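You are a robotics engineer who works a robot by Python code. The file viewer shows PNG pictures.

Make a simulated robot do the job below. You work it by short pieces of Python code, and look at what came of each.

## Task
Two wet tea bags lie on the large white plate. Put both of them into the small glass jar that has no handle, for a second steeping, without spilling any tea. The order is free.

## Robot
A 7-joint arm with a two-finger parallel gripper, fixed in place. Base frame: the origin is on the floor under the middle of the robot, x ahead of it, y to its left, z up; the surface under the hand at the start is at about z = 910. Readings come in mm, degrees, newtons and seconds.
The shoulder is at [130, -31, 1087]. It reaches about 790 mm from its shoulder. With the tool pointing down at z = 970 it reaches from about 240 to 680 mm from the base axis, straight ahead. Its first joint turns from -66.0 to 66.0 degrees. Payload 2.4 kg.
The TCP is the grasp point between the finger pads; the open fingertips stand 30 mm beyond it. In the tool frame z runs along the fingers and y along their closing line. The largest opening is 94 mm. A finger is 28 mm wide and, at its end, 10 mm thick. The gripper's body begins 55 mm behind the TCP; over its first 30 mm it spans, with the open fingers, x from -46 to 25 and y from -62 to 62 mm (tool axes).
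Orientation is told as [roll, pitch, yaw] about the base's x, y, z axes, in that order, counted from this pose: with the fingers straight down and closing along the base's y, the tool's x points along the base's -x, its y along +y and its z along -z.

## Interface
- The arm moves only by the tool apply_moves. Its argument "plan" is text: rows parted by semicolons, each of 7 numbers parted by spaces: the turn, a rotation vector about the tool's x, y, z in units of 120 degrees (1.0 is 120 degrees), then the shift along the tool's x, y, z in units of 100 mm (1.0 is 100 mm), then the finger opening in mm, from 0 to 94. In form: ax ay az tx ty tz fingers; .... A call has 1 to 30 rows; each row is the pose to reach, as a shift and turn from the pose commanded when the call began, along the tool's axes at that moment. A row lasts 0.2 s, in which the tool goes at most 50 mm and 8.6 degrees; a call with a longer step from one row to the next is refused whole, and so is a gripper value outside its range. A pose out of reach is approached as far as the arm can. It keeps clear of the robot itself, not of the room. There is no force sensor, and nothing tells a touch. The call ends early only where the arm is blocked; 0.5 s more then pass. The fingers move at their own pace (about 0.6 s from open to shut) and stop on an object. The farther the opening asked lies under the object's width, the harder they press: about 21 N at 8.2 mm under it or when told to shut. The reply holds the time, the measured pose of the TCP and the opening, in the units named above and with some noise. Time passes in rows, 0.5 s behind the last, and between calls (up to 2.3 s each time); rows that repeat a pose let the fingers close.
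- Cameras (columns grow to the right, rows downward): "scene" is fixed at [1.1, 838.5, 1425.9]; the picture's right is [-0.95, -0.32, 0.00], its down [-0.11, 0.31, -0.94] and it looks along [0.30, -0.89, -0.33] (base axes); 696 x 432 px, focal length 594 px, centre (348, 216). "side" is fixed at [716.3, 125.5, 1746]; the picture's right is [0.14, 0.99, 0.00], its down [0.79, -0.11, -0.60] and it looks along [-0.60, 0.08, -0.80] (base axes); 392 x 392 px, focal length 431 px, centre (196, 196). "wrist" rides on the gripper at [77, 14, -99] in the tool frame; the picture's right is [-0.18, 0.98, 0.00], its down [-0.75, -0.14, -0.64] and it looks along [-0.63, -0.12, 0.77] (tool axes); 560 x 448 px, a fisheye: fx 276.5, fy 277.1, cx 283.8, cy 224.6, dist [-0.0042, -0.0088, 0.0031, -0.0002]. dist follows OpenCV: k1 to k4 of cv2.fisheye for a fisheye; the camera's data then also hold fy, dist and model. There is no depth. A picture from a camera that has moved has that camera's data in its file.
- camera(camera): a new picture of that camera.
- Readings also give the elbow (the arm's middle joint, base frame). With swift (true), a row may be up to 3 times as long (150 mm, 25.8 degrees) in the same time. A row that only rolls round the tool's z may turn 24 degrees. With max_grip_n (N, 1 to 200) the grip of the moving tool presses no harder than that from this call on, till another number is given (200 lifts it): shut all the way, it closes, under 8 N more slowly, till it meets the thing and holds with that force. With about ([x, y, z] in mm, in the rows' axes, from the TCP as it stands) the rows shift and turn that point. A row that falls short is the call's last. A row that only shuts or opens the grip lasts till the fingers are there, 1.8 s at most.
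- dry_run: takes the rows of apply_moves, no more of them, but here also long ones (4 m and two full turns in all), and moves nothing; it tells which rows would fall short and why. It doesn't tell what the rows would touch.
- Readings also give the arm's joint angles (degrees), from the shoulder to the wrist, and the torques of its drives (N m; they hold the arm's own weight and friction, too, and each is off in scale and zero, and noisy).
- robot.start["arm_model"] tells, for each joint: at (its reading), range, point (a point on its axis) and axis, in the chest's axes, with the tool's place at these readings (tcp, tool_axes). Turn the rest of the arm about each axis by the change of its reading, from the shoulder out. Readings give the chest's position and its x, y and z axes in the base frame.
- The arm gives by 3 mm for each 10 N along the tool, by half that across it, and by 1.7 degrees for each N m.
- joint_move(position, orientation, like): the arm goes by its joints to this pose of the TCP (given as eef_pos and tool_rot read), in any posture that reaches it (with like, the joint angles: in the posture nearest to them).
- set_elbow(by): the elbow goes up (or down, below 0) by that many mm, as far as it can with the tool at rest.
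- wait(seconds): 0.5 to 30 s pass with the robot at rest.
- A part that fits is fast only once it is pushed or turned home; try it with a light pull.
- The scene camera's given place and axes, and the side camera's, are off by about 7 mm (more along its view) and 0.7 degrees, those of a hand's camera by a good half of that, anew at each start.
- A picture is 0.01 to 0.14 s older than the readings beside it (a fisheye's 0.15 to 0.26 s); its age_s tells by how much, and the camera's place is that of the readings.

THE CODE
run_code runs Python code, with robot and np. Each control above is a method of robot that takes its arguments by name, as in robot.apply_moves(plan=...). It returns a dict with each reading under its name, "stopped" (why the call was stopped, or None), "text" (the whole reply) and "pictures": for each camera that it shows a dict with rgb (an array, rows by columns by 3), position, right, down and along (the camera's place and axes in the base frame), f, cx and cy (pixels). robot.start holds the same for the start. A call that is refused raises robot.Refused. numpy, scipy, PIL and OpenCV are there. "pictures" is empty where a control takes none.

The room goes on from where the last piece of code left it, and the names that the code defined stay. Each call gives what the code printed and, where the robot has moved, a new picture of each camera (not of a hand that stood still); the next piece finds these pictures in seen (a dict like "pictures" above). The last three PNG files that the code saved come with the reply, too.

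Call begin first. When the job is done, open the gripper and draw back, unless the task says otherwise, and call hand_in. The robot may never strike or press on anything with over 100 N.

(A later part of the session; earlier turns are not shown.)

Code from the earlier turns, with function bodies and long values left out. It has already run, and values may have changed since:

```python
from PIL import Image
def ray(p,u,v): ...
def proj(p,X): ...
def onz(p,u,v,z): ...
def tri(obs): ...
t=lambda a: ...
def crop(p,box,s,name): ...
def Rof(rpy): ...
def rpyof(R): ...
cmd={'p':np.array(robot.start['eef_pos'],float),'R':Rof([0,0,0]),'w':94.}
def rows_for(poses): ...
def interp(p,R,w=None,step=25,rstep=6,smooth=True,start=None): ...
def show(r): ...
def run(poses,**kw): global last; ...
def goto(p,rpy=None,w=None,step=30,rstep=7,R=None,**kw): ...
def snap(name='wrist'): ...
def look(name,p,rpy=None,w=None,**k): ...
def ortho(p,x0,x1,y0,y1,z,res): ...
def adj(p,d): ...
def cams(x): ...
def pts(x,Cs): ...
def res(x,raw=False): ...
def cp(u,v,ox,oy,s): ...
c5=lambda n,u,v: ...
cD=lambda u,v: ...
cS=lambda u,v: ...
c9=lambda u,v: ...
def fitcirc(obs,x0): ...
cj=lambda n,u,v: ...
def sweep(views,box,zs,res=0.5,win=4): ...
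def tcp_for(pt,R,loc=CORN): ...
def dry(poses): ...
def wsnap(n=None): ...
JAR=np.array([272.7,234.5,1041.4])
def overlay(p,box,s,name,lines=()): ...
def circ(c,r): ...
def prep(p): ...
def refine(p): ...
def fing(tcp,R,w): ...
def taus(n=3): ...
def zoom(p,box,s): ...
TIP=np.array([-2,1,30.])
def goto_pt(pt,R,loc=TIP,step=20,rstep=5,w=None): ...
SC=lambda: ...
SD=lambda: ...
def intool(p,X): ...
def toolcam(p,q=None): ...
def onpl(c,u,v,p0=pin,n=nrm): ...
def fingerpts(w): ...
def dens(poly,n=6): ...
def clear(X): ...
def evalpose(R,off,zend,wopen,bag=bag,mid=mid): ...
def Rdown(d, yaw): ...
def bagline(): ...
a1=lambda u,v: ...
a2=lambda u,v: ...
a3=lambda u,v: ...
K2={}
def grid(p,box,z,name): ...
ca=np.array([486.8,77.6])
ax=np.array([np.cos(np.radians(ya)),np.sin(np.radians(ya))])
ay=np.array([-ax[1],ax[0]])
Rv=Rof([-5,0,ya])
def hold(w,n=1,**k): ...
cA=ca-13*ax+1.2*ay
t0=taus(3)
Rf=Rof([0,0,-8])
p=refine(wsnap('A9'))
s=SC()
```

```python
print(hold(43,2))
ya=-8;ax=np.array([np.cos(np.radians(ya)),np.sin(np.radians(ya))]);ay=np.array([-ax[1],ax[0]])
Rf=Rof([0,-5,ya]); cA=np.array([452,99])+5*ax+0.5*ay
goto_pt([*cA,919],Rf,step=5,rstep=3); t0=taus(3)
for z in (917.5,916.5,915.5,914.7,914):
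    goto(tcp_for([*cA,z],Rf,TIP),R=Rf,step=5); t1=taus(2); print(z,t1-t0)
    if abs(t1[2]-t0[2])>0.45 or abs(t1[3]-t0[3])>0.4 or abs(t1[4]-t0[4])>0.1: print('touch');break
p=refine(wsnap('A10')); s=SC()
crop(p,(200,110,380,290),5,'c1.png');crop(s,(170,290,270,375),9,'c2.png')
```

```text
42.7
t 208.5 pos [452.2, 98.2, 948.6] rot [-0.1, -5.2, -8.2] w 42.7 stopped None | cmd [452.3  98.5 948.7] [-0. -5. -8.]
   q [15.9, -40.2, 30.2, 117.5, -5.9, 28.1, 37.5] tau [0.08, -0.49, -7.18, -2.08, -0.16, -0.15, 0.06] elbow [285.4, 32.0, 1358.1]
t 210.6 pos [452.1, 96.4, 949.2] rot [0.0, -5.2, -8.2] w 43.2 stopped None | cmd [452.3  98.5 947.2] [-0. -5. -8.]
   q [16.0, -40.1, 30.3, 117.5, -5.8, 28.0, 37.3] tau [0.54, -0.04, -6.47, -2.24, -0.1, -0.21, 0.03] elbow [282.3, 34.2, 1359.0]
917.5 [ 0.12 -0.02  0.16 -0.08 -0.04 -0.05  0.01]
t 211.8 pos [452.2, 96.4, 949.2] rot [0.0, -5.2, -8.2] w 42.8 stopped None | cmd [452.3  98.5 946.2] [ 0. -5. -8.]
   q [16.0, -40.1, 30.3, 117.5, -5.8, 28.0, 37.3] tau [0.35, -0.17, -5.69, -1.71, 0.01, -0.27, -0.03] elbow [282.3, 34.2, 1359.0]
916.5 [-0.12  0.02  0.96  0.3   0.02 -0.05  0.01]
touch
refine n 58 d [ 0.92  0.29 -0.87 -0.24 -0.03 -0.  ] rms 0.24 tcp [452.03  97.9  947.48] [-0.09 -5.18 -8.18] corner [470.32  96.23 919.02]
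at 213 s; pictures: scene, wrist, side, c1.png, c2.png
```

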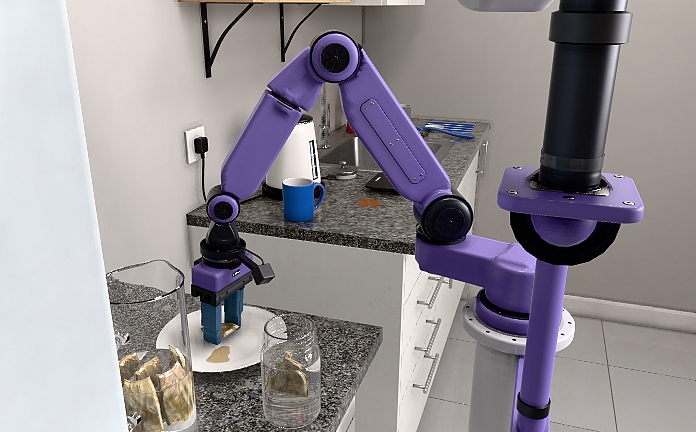

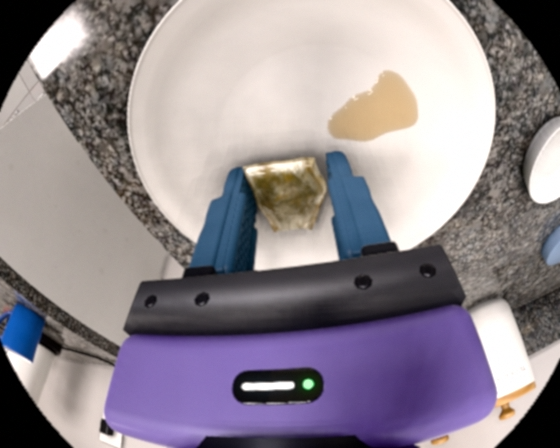

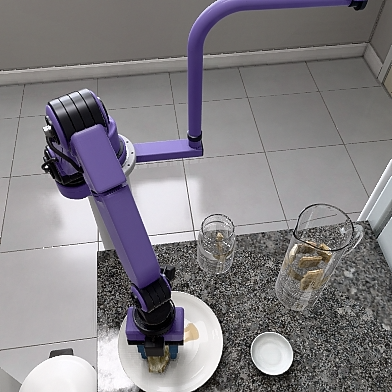

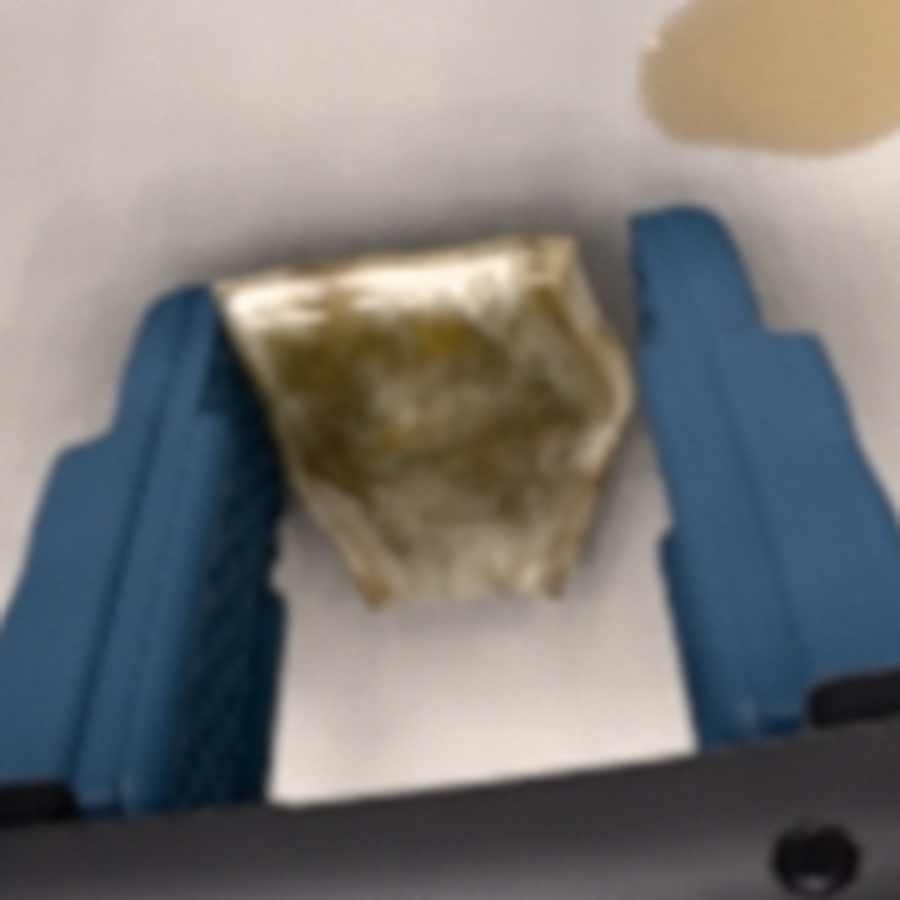

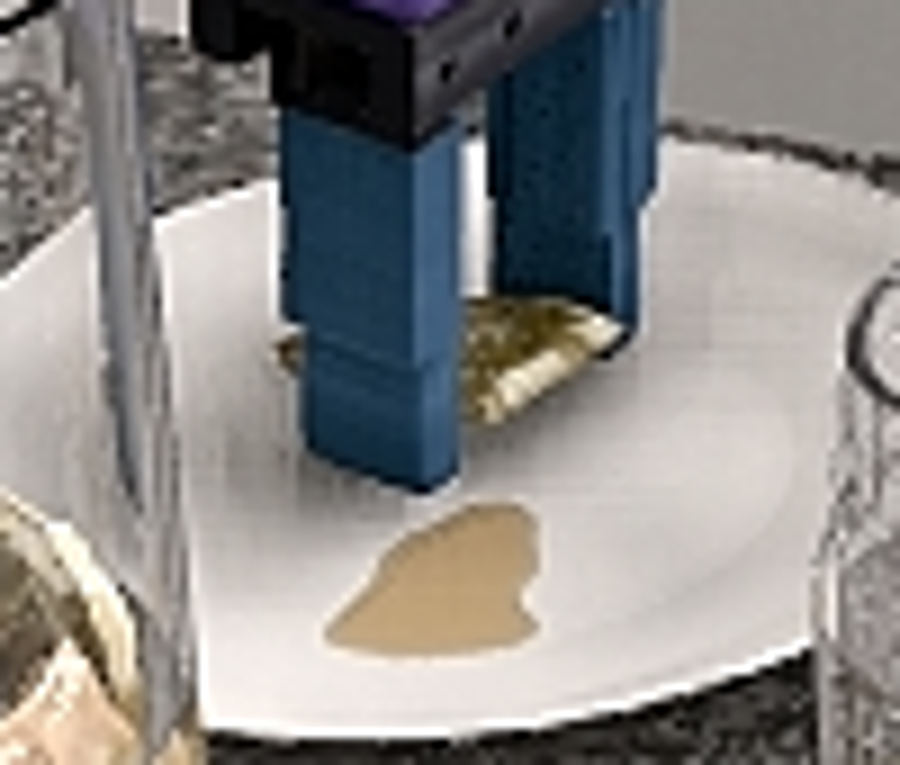

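```python
Rf=Rof([0,-2,ya])
goto_pt([*(cA-0.8*ay),918.5],Rf,step=5,rstep=3)
goto_pt([*(cA-0.8*ay),917.4],Rf,step=5,rstep=3); print(taus(2)-t0)
print(hold(36,2),hold(31,2),hold(26,2))
p1=wsnap(); s1=SC()
goto(cmd['p']+[0,0,12],step=4); print(robot.wait(seconds=1)['width'])
p2=wsnap(); s2=SC()
print(robot.wait(seconds=5)['width'])
p3=wsnap(); s3=SC()
Image.fromarray(np.hstack([zoom(q,(235,130,345,260),5) for q in (p1,p2,p3)])).save('c1.png')
Image.fromarray(np.hstack([zoom(q,(180,295,260,375),7) for q in (s1,s2,s3)])).save('c2.png')
```

```text
t 213.5 pos [454.3, 98.7, 948.4] rot [-0.1, -1.9, -8.1] w 42.8 stopped None | cmd [453.8  97.4 948.4] [ 0. -2. -8.]
   q [16.1, -39.2, 31.4, 114.7, -2.0, 32.3, 32.9] tau [0.46, 0.24, -6.87, -2.48, 0.02, 0.01, -0.01] elbow [288.5, 30.8, 1353.3]
t 214.0 pos [454.8, 97.2, 947.5] rot [-0.1, -2.0, -8.2] w 42.8 stopped None | cmd [453.8  97.4 947.3] [ 0. -2. -8.]
   q [16.2, -39.2, 31.6, 114.7, -2.1, 32.1, 32.9] tau [0.17, -0.3, -6.93, -1.94, -0.07, -0.12, 0.06] elbow [289.7, 30.8, 1357.2]
[-0.08 -0.02 -0.31 -0.04  0.01  0.04  0.01]
36.1 34.2 25.6
t 220.2 pos [453.7, 96.6, 959.3] rot [-0.1, -2.0, -8.2] w 25.5 stopped None | cmd [453.8  97.4 959.3] [ 0. -2. -8.]
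   q [16.1, -39.1, 29.6, 114.6, -1.9, 34.2, 32.7] tau [0.23, -0.07, -6.93, -2.53, -0.05, -0.01, 0.03] elbow [284.6, 26.3, 1357.5]
25.5
25.5
at 229 s; pictures: scene, wrist, side, c1.png, c2.png
```

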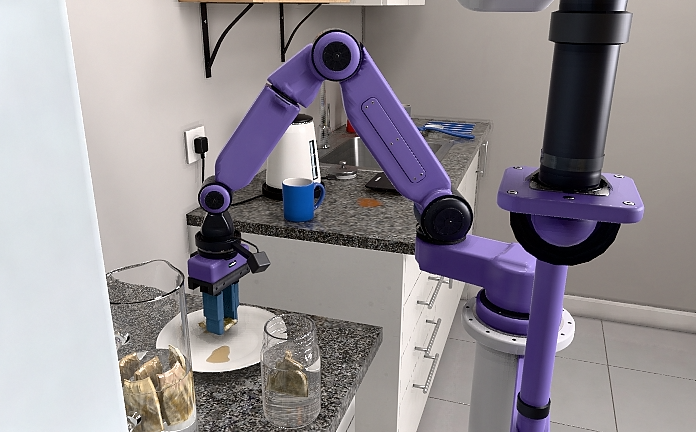

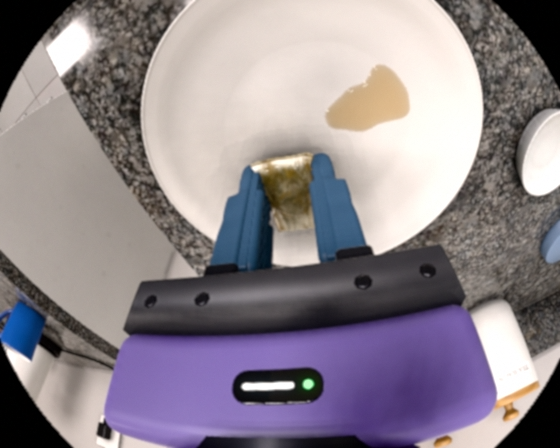

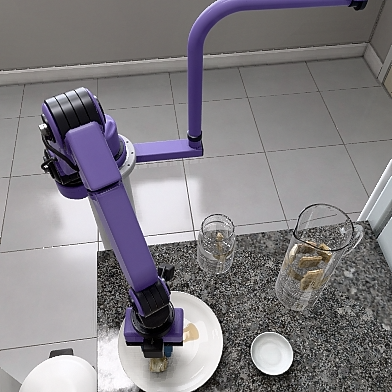

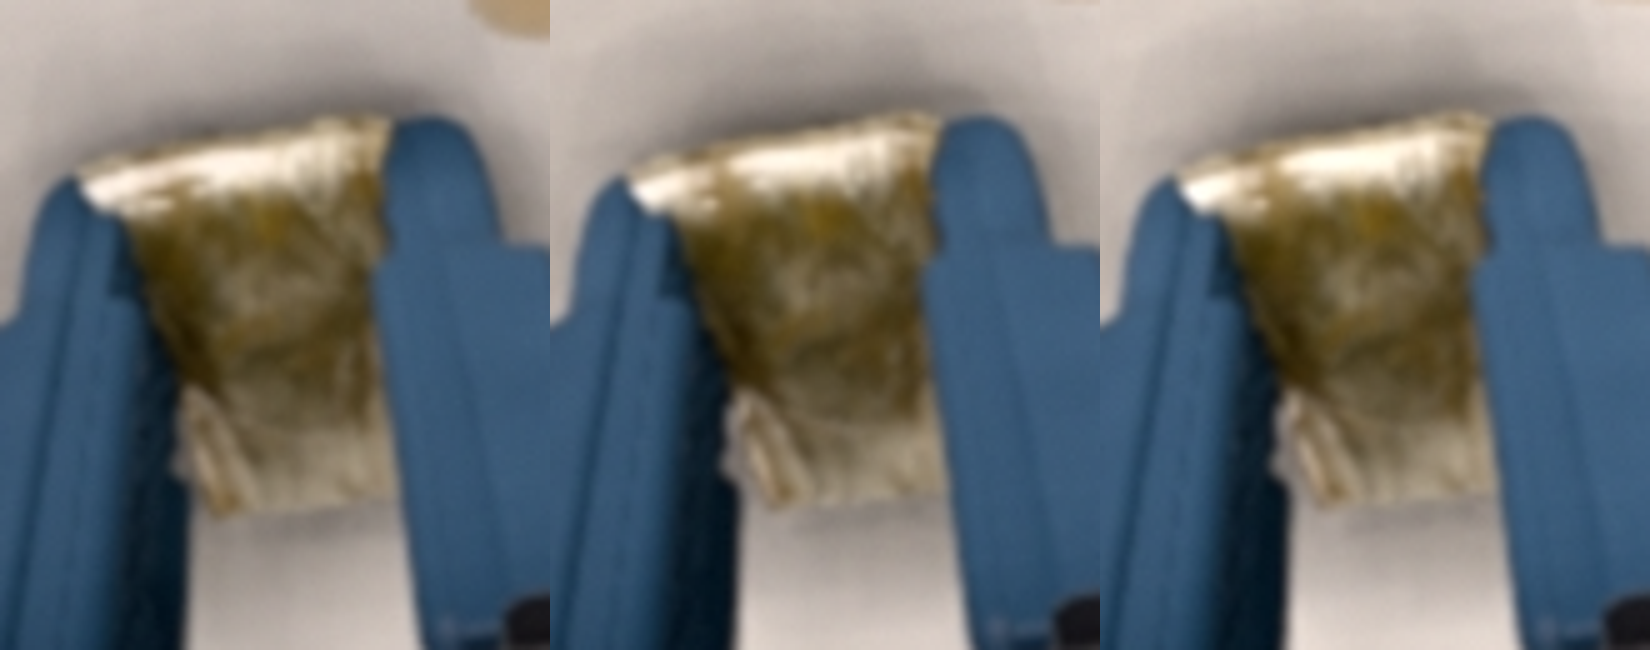

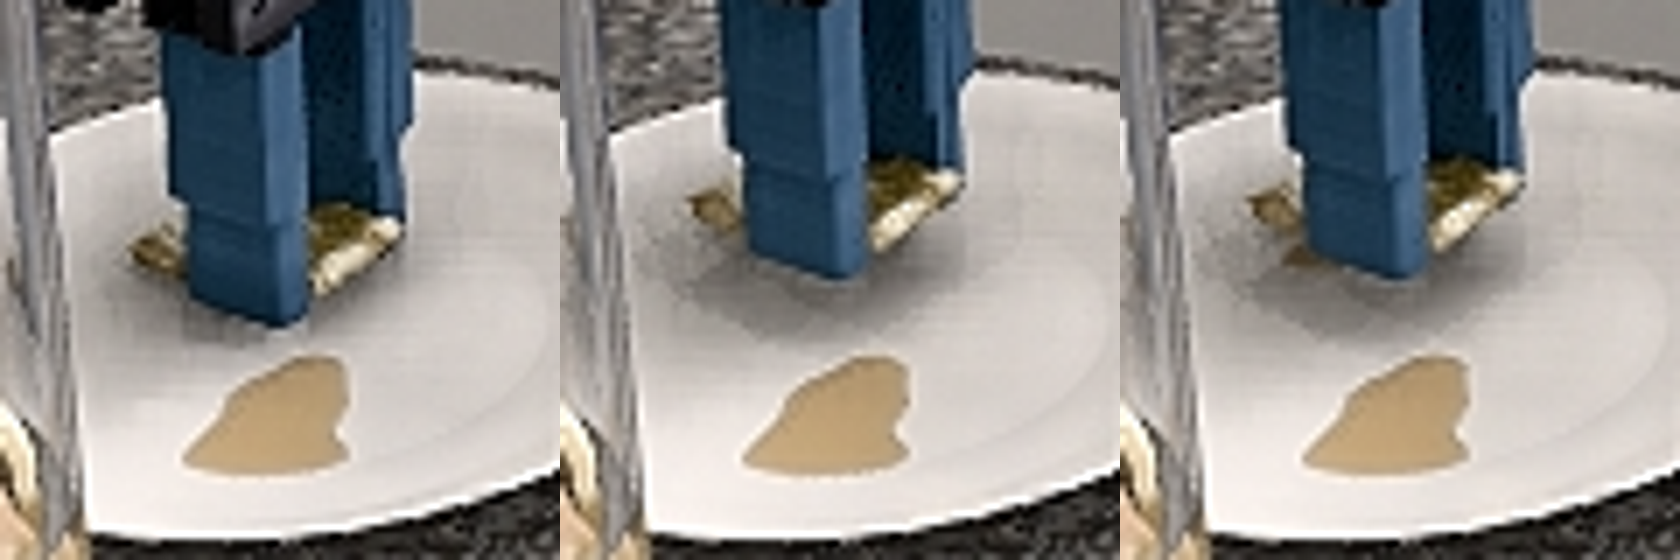

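```python
goto(cmd['p']+[0,0,20],step=12); s1=SC()
robot.wait(seconds=2); s2=SC()
robot.wait(seconds=2); s3=SC(); p3=wsnap()
Image.fromarray(np.hstack([zoom(q,(185,300,250,370),9) for q in (s1,s2,s3)])).save('c2.png')
```

```text
t 233.1 pos [454.0, 97.2, 979.7] rot [-0.1, -2.0, -8.2] w 25.5 stopped None | cmd [453.8  97.4 979.3] [ 0. -2. -8.]
   q [15.9, -38.8, 26.6, 114.0, -1.8, 37.8, 32.4] tau [0.02, -0.08, -6.6, -2.78, -0.04, 0.01, 0.01] elbow [270.0, 24.2, 1369.4]
at 240 s; pictures: scene, wrist, side, c2.png
```

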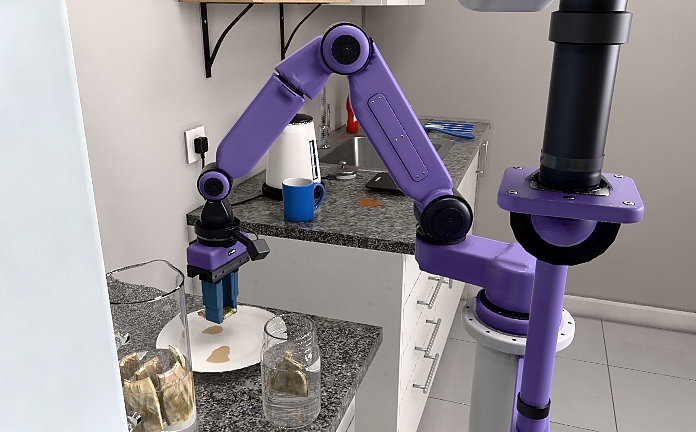

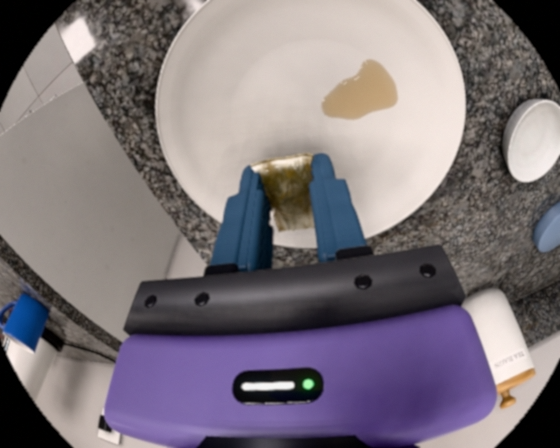

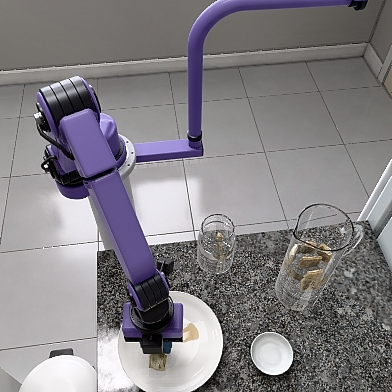

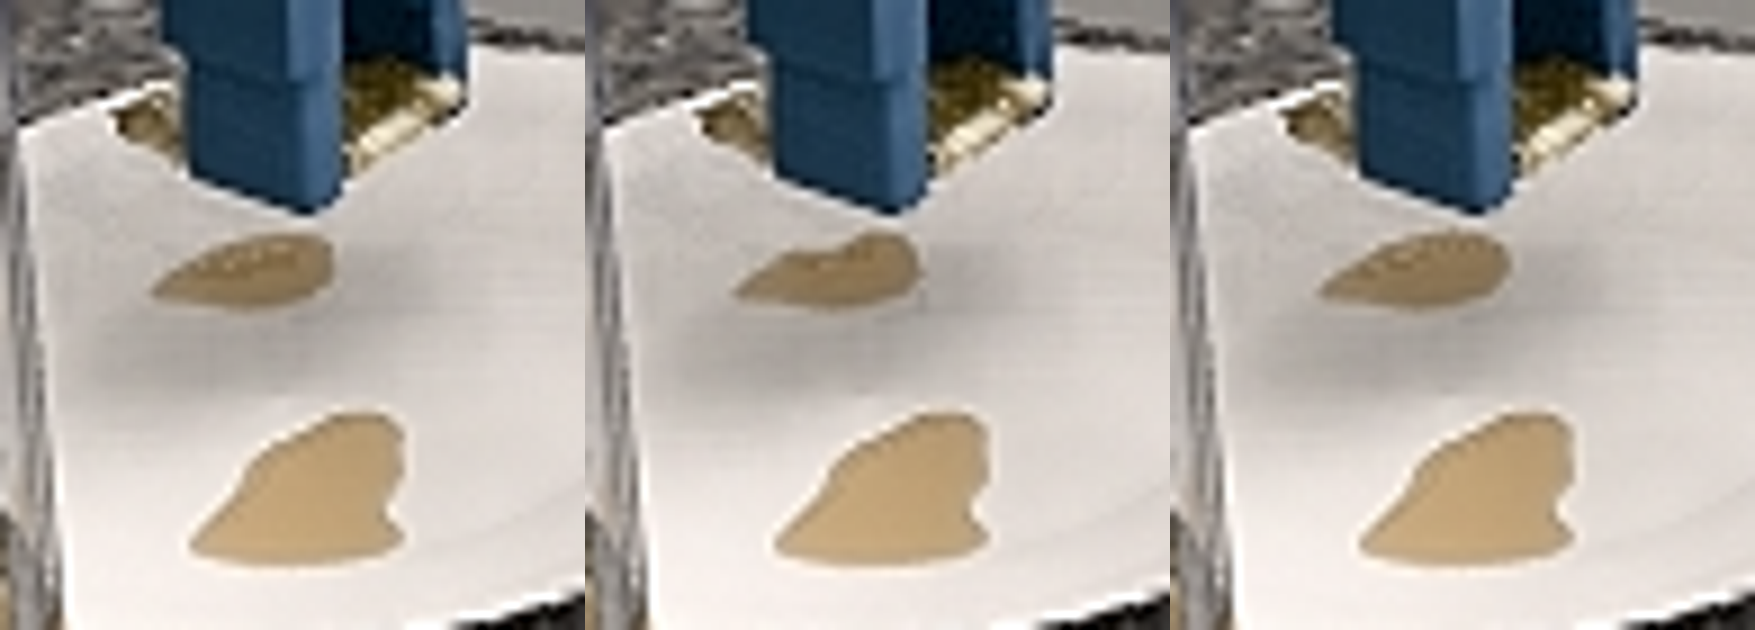

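```python
RinA=Rof([0,66,-55])
goto_pt([425,95,972],Rof([0,20,-30]),step=20,rstep=6)
goto_pt([408,92,975],RinA,step=20,rstep=6)
s1=SC();print(robot.wait(seconds=5)['width']); s2=SC(); p=refine(wsnap('A11')); d=SD()
Image.fromarray(np.hstack([zoom(q,(190,285,275,375),9) for q in (s1,s2)])).save('c2.png')
crop(p,(220,120,360,270),6,'c1.png');crop(d,(115,285,225,392),8,'c3.png')
```

```text
t 242.9 pos [431.0, 89.9, 1001.0] rot [0.3, 20.0, -29.9] w 25.5 stopped None | cmd [ 431.8   89.9 1000.9] [  0.  20. -30.]
   q [16.9, -31.4, 29.6, 106.0, 16.4, 59.9, 34.2] tau [0.6, -0.1, -7.58, -2.43, 0.2, 0.38, -0.01] elbow [289.2, 6.7, 1360.0]
t 246.4 pos [422.6, 69.8, 989.1] rot [0.2, 66.1, -54.8] w 25.5 stopped None | cmd [422.4  69.6 989. ] [  0.  66. -55.]
   q [23.1, -19.4, 50.4, 98.3, 45.7, 87.1, 23.8] tau [0.33, -0.25, -8.53, -1.31, 0.4, 0.83, -0.03] elbow [361.3, -67.9, 1285.4]
25.5
refine n 387 d [-0.09 -0.26  1.01  0.07 -0.13 -0.05] rms 0.18 tcp [421.96  70.79 989.61] [  0.06  66.05 -54.94] corner [410.72  88.61 963.09]
at 251 s; pictures: scene, wrist, side, c2.png, c1.png, c3.png
```

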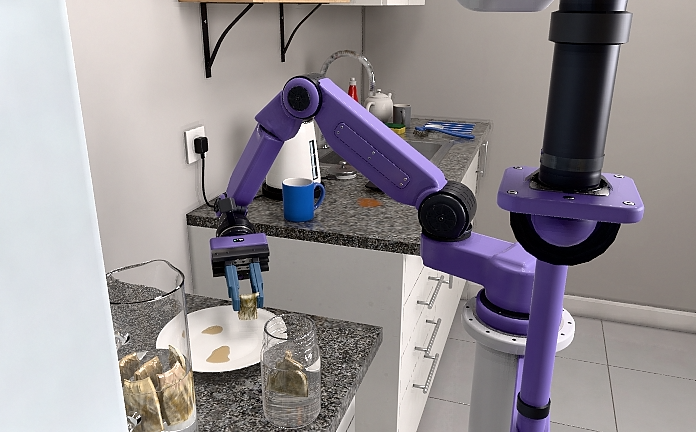

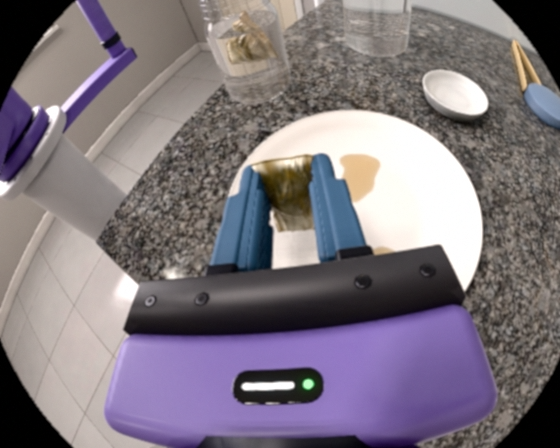

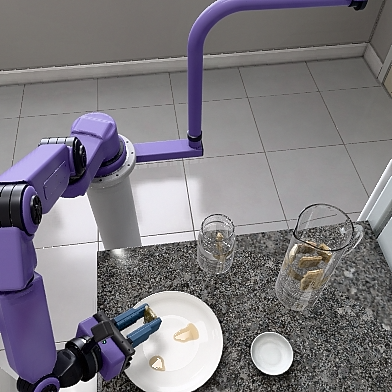

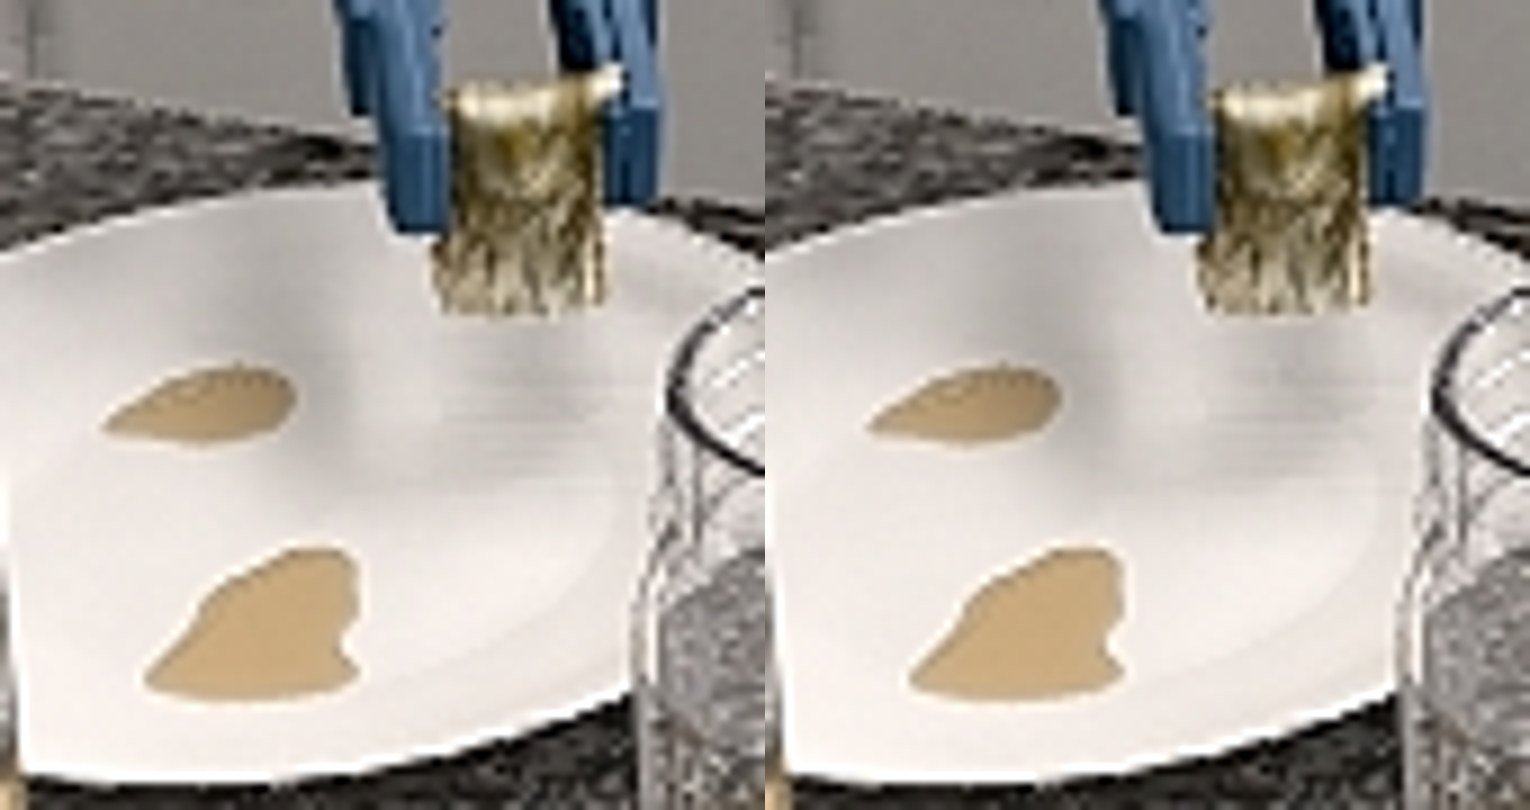

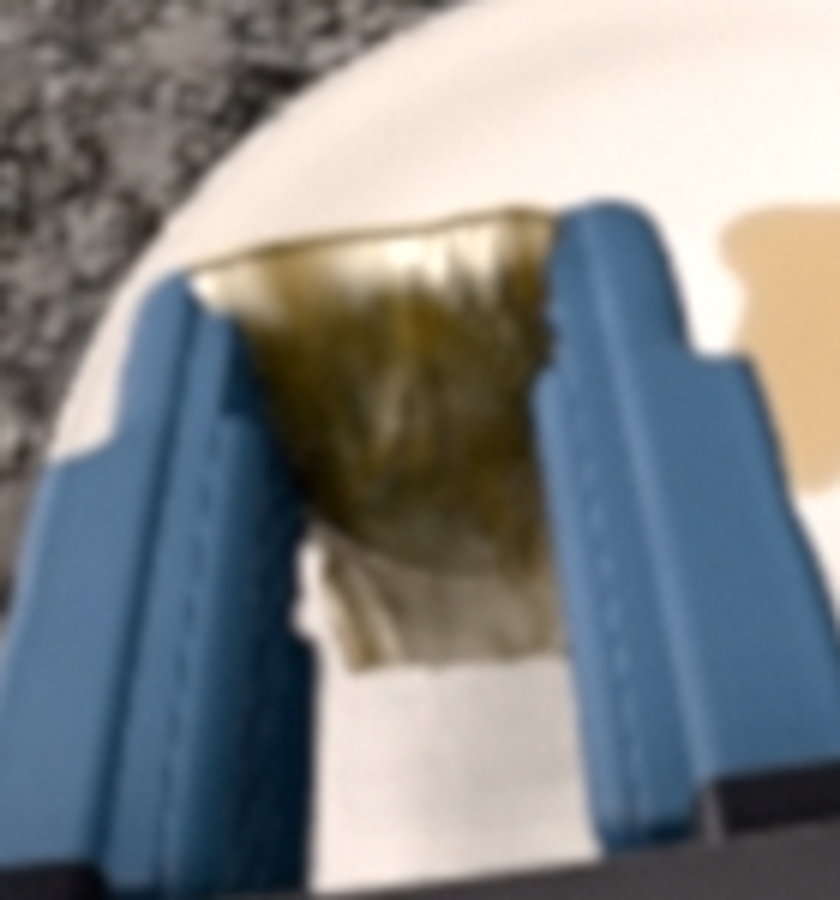

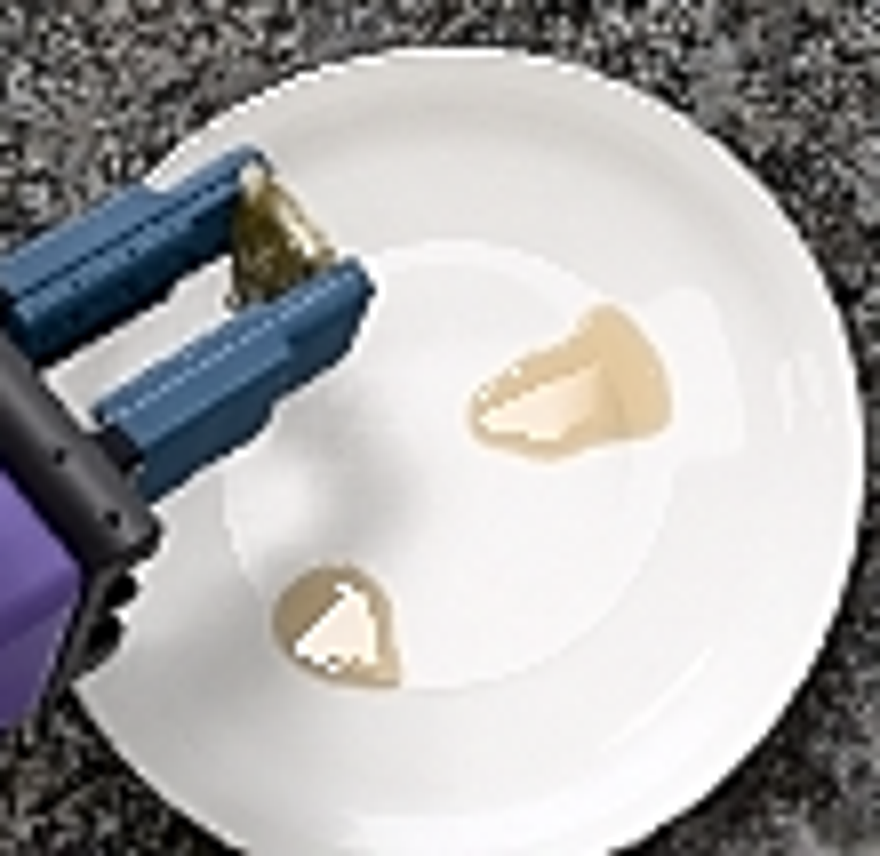

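```python
tS,tW,tD=toolcam(s2,p),toolcam(p),toolcam(d,p)
e1,er=tri([(tS,*cp(600,305,190,285,9)),(tW,*cp(355,670,220,120,6))]);print(e1,er)
e2,er=tri([(tS,*cp(442,314,190,285,9)),(tW,*cp(572,655,220,120,6))]);print(e2,er)
t1,er=tri([(tS,*cp(622,68,190,285,9)),(tW,*cp(188,273,220,120,6)),(tD,*cp(252,166,115,285,8))]);print(t1,er)
t2,er=tri([(tS,*cp(447,92,190,285,9)),(tW,*cp(555,212,220,120,6)),(tD,*cp(338,255,115,285,8))]);print(t2,er)
for q in (e1,e2,t1,t2): print(cmd['p']+cmd['R']@q)
crop(d,(190,205,245,280),12,'c1.png')
print('B top',tri([(s2,*cp(305,440,245,290,7)),(d,220,236)]))
```

```text
[-39.3 -12.7  30. ] [0.1, 0.1]
[-39.2  13.3  27.3] [2.2, 2.2]
[ 16.4 -16.2  21.9] [0.6, 0.6, 1.1]
[16.7 14.7 22.5] [0.9, 1.2, 0.7]
[405.48  71.71 940.92]
[428.17  84.64 942.11]
[393.86  82.2  995.1 ]
[418.79 100.48 995.13]
B top (array([ 272.3,  241.6, 1007. ]), [0.0, 0.0])
at 251 s; pictures: c1.png
```

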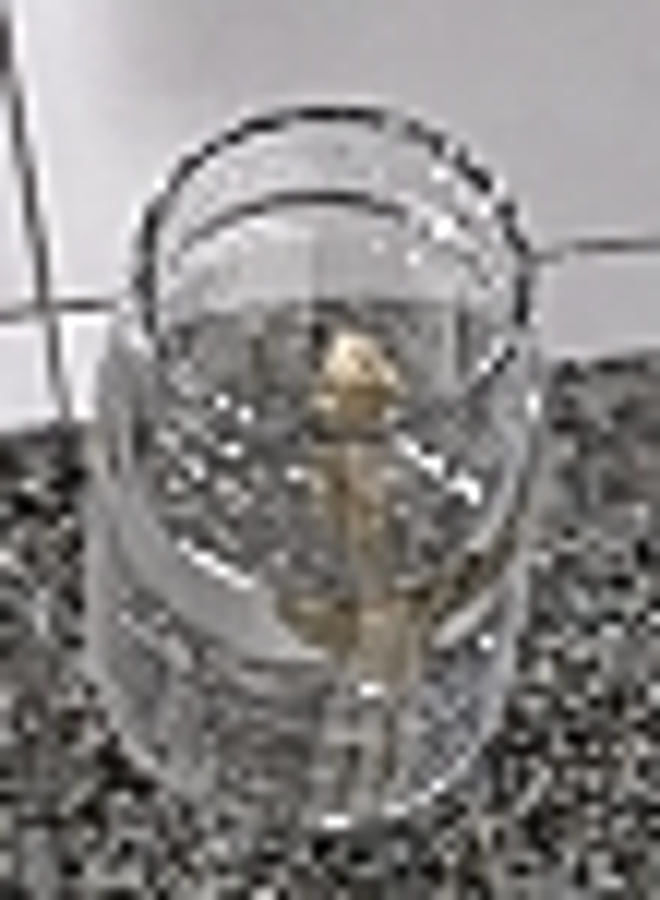

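```python
midA=(e1+e2)/2
def area(s):
    im=ortho(s,385,500,70,195,916,0.5)[0].astype(float); m=(im[...,0]-im[...,2]>35); return m.sum()*0.25
print('area',area(s2))
goto_pt([427,152,940],RinA,loc=midA,step=20)
goto_pt([427,152,920],RinA,loc=midA,step=8)
goto_pt([427,152,916.8],RinA,loc=midA,step=3)
sa=SC();robot.wait(seconds=6);sb=SC()
goto_pt([427,152,935],RinA,loc=midA,step=6)
goto_pt([416,82,942],RinA,loc=midA,step=20);robot.wait(seconds=3)
sc_=SC();print('area',area(sc_), last['width'])
Image.fromarray(np.hstack([zoom(q,(190,285,265,375),8) for q in (sa,sb,sc_)])).save('c2.png')
```

```text
area 2148.75
t 253.0 pos [433.1, 143.5, 985.8] rot [0.4, 66.0, -54.8] w 25.5 stopped None | cmd [432.6 143.5 987.5] [  0.  66. -55.]
   q [16.5, -21.1, 51.3, 96.7, 52.4, 84.2, 27.2] tau [0.12, -0.02, -8.37, -1.64, 0.45, 0.96, 0.0] elbow [371.5, -17.7, 1276.5]
t 254.2 pos [431.8, 142.7, 967.7] rot [0.4, 66.0, -54.7] w 25.5 stopped None | cmd [432.6 143.5 967.5] [  0.  66. -55.]
   q [16.3, -20.8, 54.3, 96.0, 52.6, 82.9, 25.3] tau [0.08, -0.19, -8.29, -1.64, 0.37, 0.83, -0.04] elbow [381.2, -19.4, 1266.7]
t 254.9 pos [433.3, 143.0, 964.3] rot [0.5, 66.1, -54.7] w 25.5 stopped None | cmd [432.6 143.5 964.3] [  0.  66. -55.]
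   q [16.2, -20.7, 55.0, 95.5, 52.6, 82.8, 25.2] tau [-0.08, -0.3, -8.63, -1.48, 0.42, 0.83, 0.0] elbow [382.2, -17.3, 1264.0]
t 262.2 pos [431.7, 143.0, 982.0] rot [0.3, 65.9, -54.7] w 25.5 stopped None | cmd [432.6 143.5 982.5] [  0.  66. -55.]
   q [16.2, -20.7, 51.9, 96.5, 52.4, 84.0, 26.8] tau [0.22, -0.16, -8.42, -1.79, 0.4, 0.96, 0.02] elbow [373.7, -19.6, 1279.6]
t 263.8 pos [420.5, 72.5, 989.1] rot [0.4, 66.2, -54.7] w 25.5 stopped None | cmd [421.6  73.5 989.5] [  0.  66. -55.]
   q [21.8, -18.0, 49.8, 99.4, 45.6, 86.7, 23.4] tau [0.23, -0.22, -8.13, -1.35, 0.31, 0.9, 0.02] elbow [361.5, -64.3, 1291.4]
area 2139.5 25.5
at 267 s; pictures: scene, wrist, side, c2.png
```

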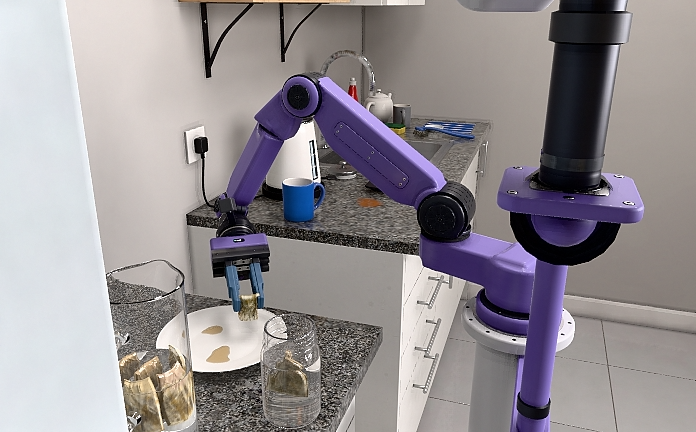

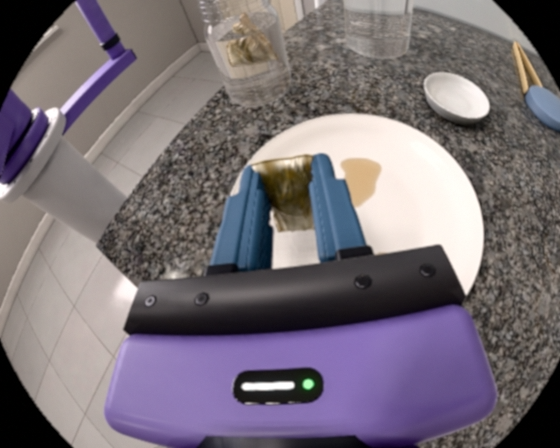

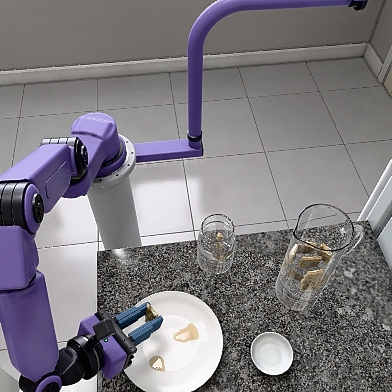

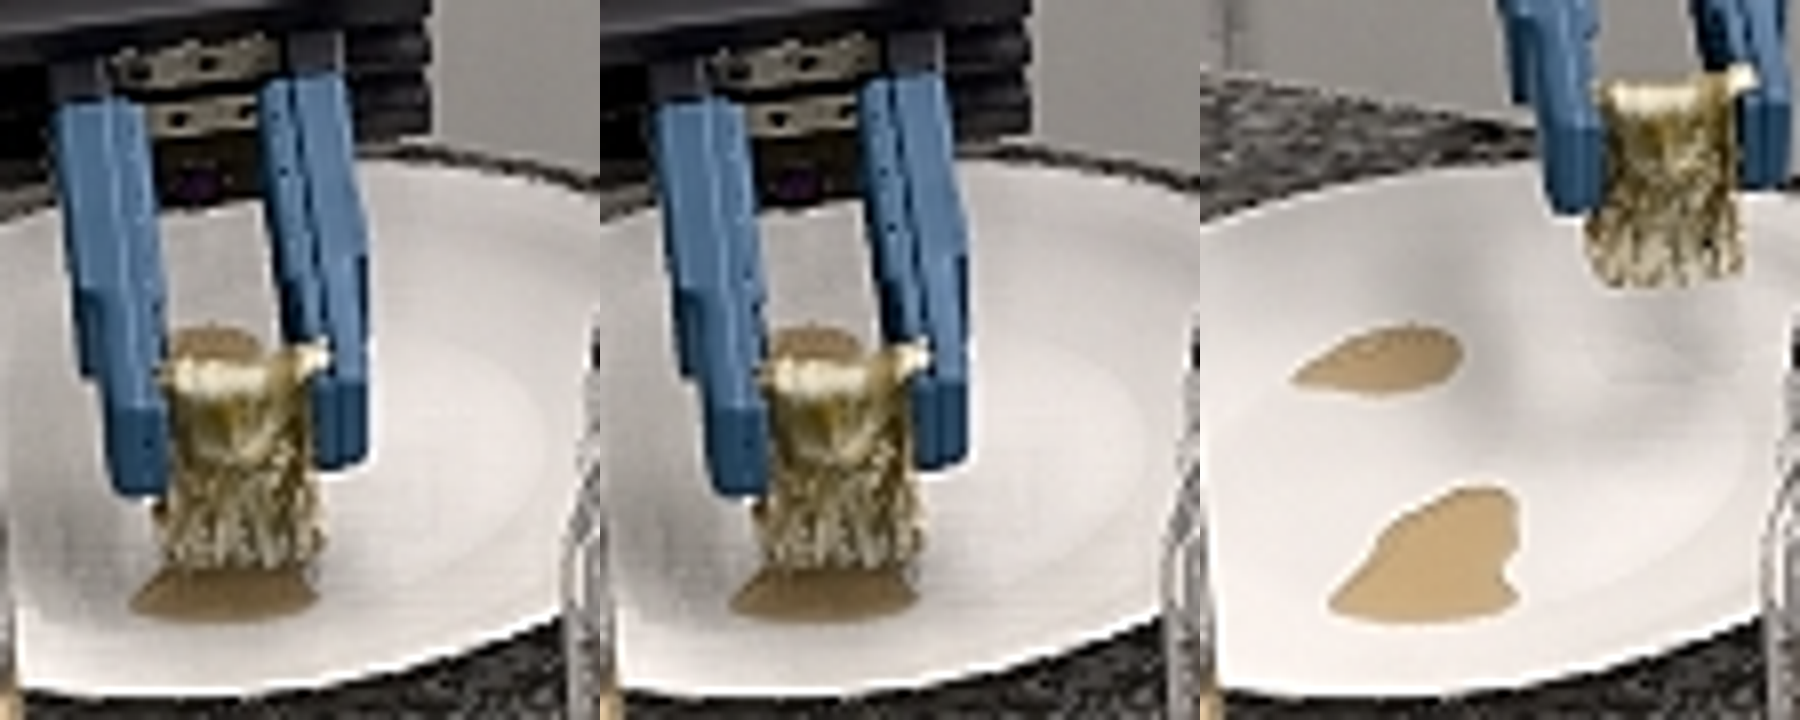

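```python
RinA=Rof([0,72,-75])
tgt=np.array([273.5,226.5,1024])
tc=tgt-RinA@midA
bagA=np.vstack([dens([e1,[-18,-19,27],t1+[0,-3,0],t2+[0,4,0],[-18,19,27],e2]),[[0,0,10],[-10,0,12],[0,0,31]]])
print('top',tc+RinA@((t1+t2)/2),'finger clr',[clear(tc+fingerpts(w)@RinA.T).min().round(1) for w in(25.5,36,46,54)],'bag clr',min(clear(tc+[0,0,h]+bagA@RinA.T).min() for h in range(-40,30,5)))
way=[np.array([416,110,950]),np.array([400,150,1075]),np.array([273.5,226.5,1068]),tgt]
dry([(q-RinA@midA,RinA,26) for q in way])
```

```text
top [ 269.61  236.96 1079.06] finger clr [np.float64(5.0), np.float64(3.5), np.float64(3.6), np.float64(3.5)] bag clr 7.808813076279861
every row is in reach
at 267 s; pictures: scene, wrist, side
```

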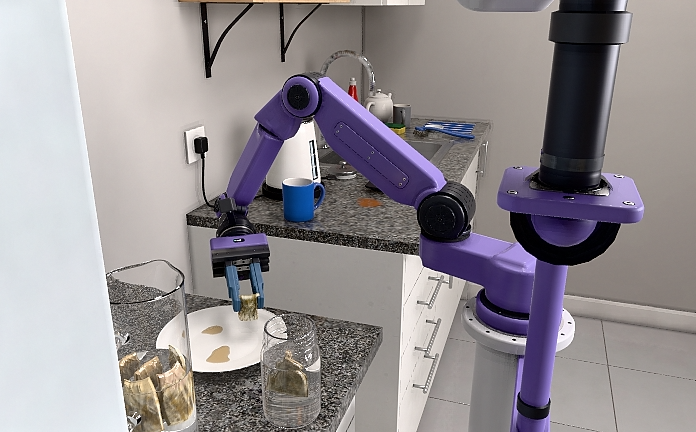

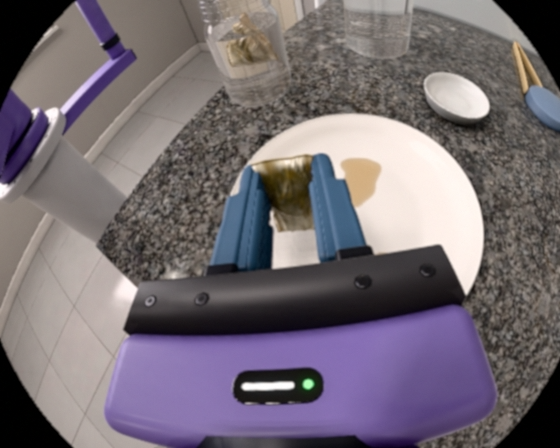

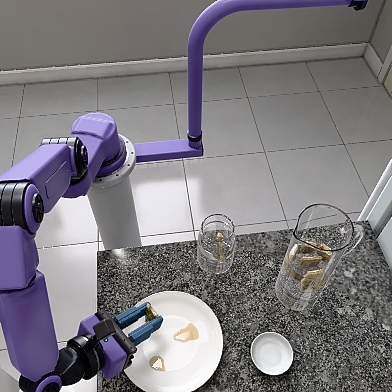

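```python
goto_pt([416,105,950],RinA,loc=midA,step=15,rstep=5)
goto_pt([395,150,1072],RinA,loc=midA,step=22)
goto_pt([274,226,1062],RinA,loc=midA,step=22)
print(robot.wait(seconds=0.8)['width'])
p=wsnap('J5'); s=SC(); d=SD()
def bagline(): return [([cmd['p']+cmd['R']@np.array(q) for q in [e1,t1,t2,e2,e1]],(255,0,0))]
overlay(p,(200,110,400,290),5,'c1.png',[(circ(JAR,30.8),(0,255,0))]+bagline())
overlay(s,(245,265,335,365),9,'c2.png',[(circ(JAR,30.8),(0,255,0))]+bagline())
overlay(d,(175,190,255,270),10,'c3.png',[(circ(JAR,30.8),(0,255,0))]+bagline())
```

```text
t 268.5 pos [420.4, 89.4, 996.9] rot [-0.1, 71.9, -75.0] w 25.5 stopped None | cmd [419.6  90.3 996.2] [  0.  72. -75.]
   q [22.3, -15.6, 46.6, 113.2, 63.5, 80.3, 19.0] tau [0.15, 0.03, -7.61, -1.17, 0.29, 1.07, -0.01] elbow [349.7, -78.4, 1300.7]
t 270.6 pos [398.6, 134.7, 1118.6] rot [-0.2, 71.8, -75.1] w 25.5 stopped None | cmd [ 398.6  135.3 1118.2] [  0.  72. -75.]
   q [21.8, -22.3, 23.1, 119.4, 67.5, 84.2, 36.4] tau [0.27, -0.11, -5.66, -2.32, 0.53, 0.91, -0.03] elbow [261.9, -49.2, 1376.3]
t 273.1 pos [276.9, 211.2, 1109.2] rot [-0.1, 71.9, -74.9] w 25.5 stopped None | cmd [ 277.6  211.3 1108.2] [  0.  72. -75.]
   q [15.0, -32.9, 8.7, 146.5, 84.6, 72.5, 26.1] tau [0.38, 0.0, -3.42, -1.87, 0.31, 0.97, -0.03] elbow [197.0, -12.4, 1404.6]
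25.5
at 274 s; pictures: scene, wrist, side, c1.png, c2.png, c3.png
```

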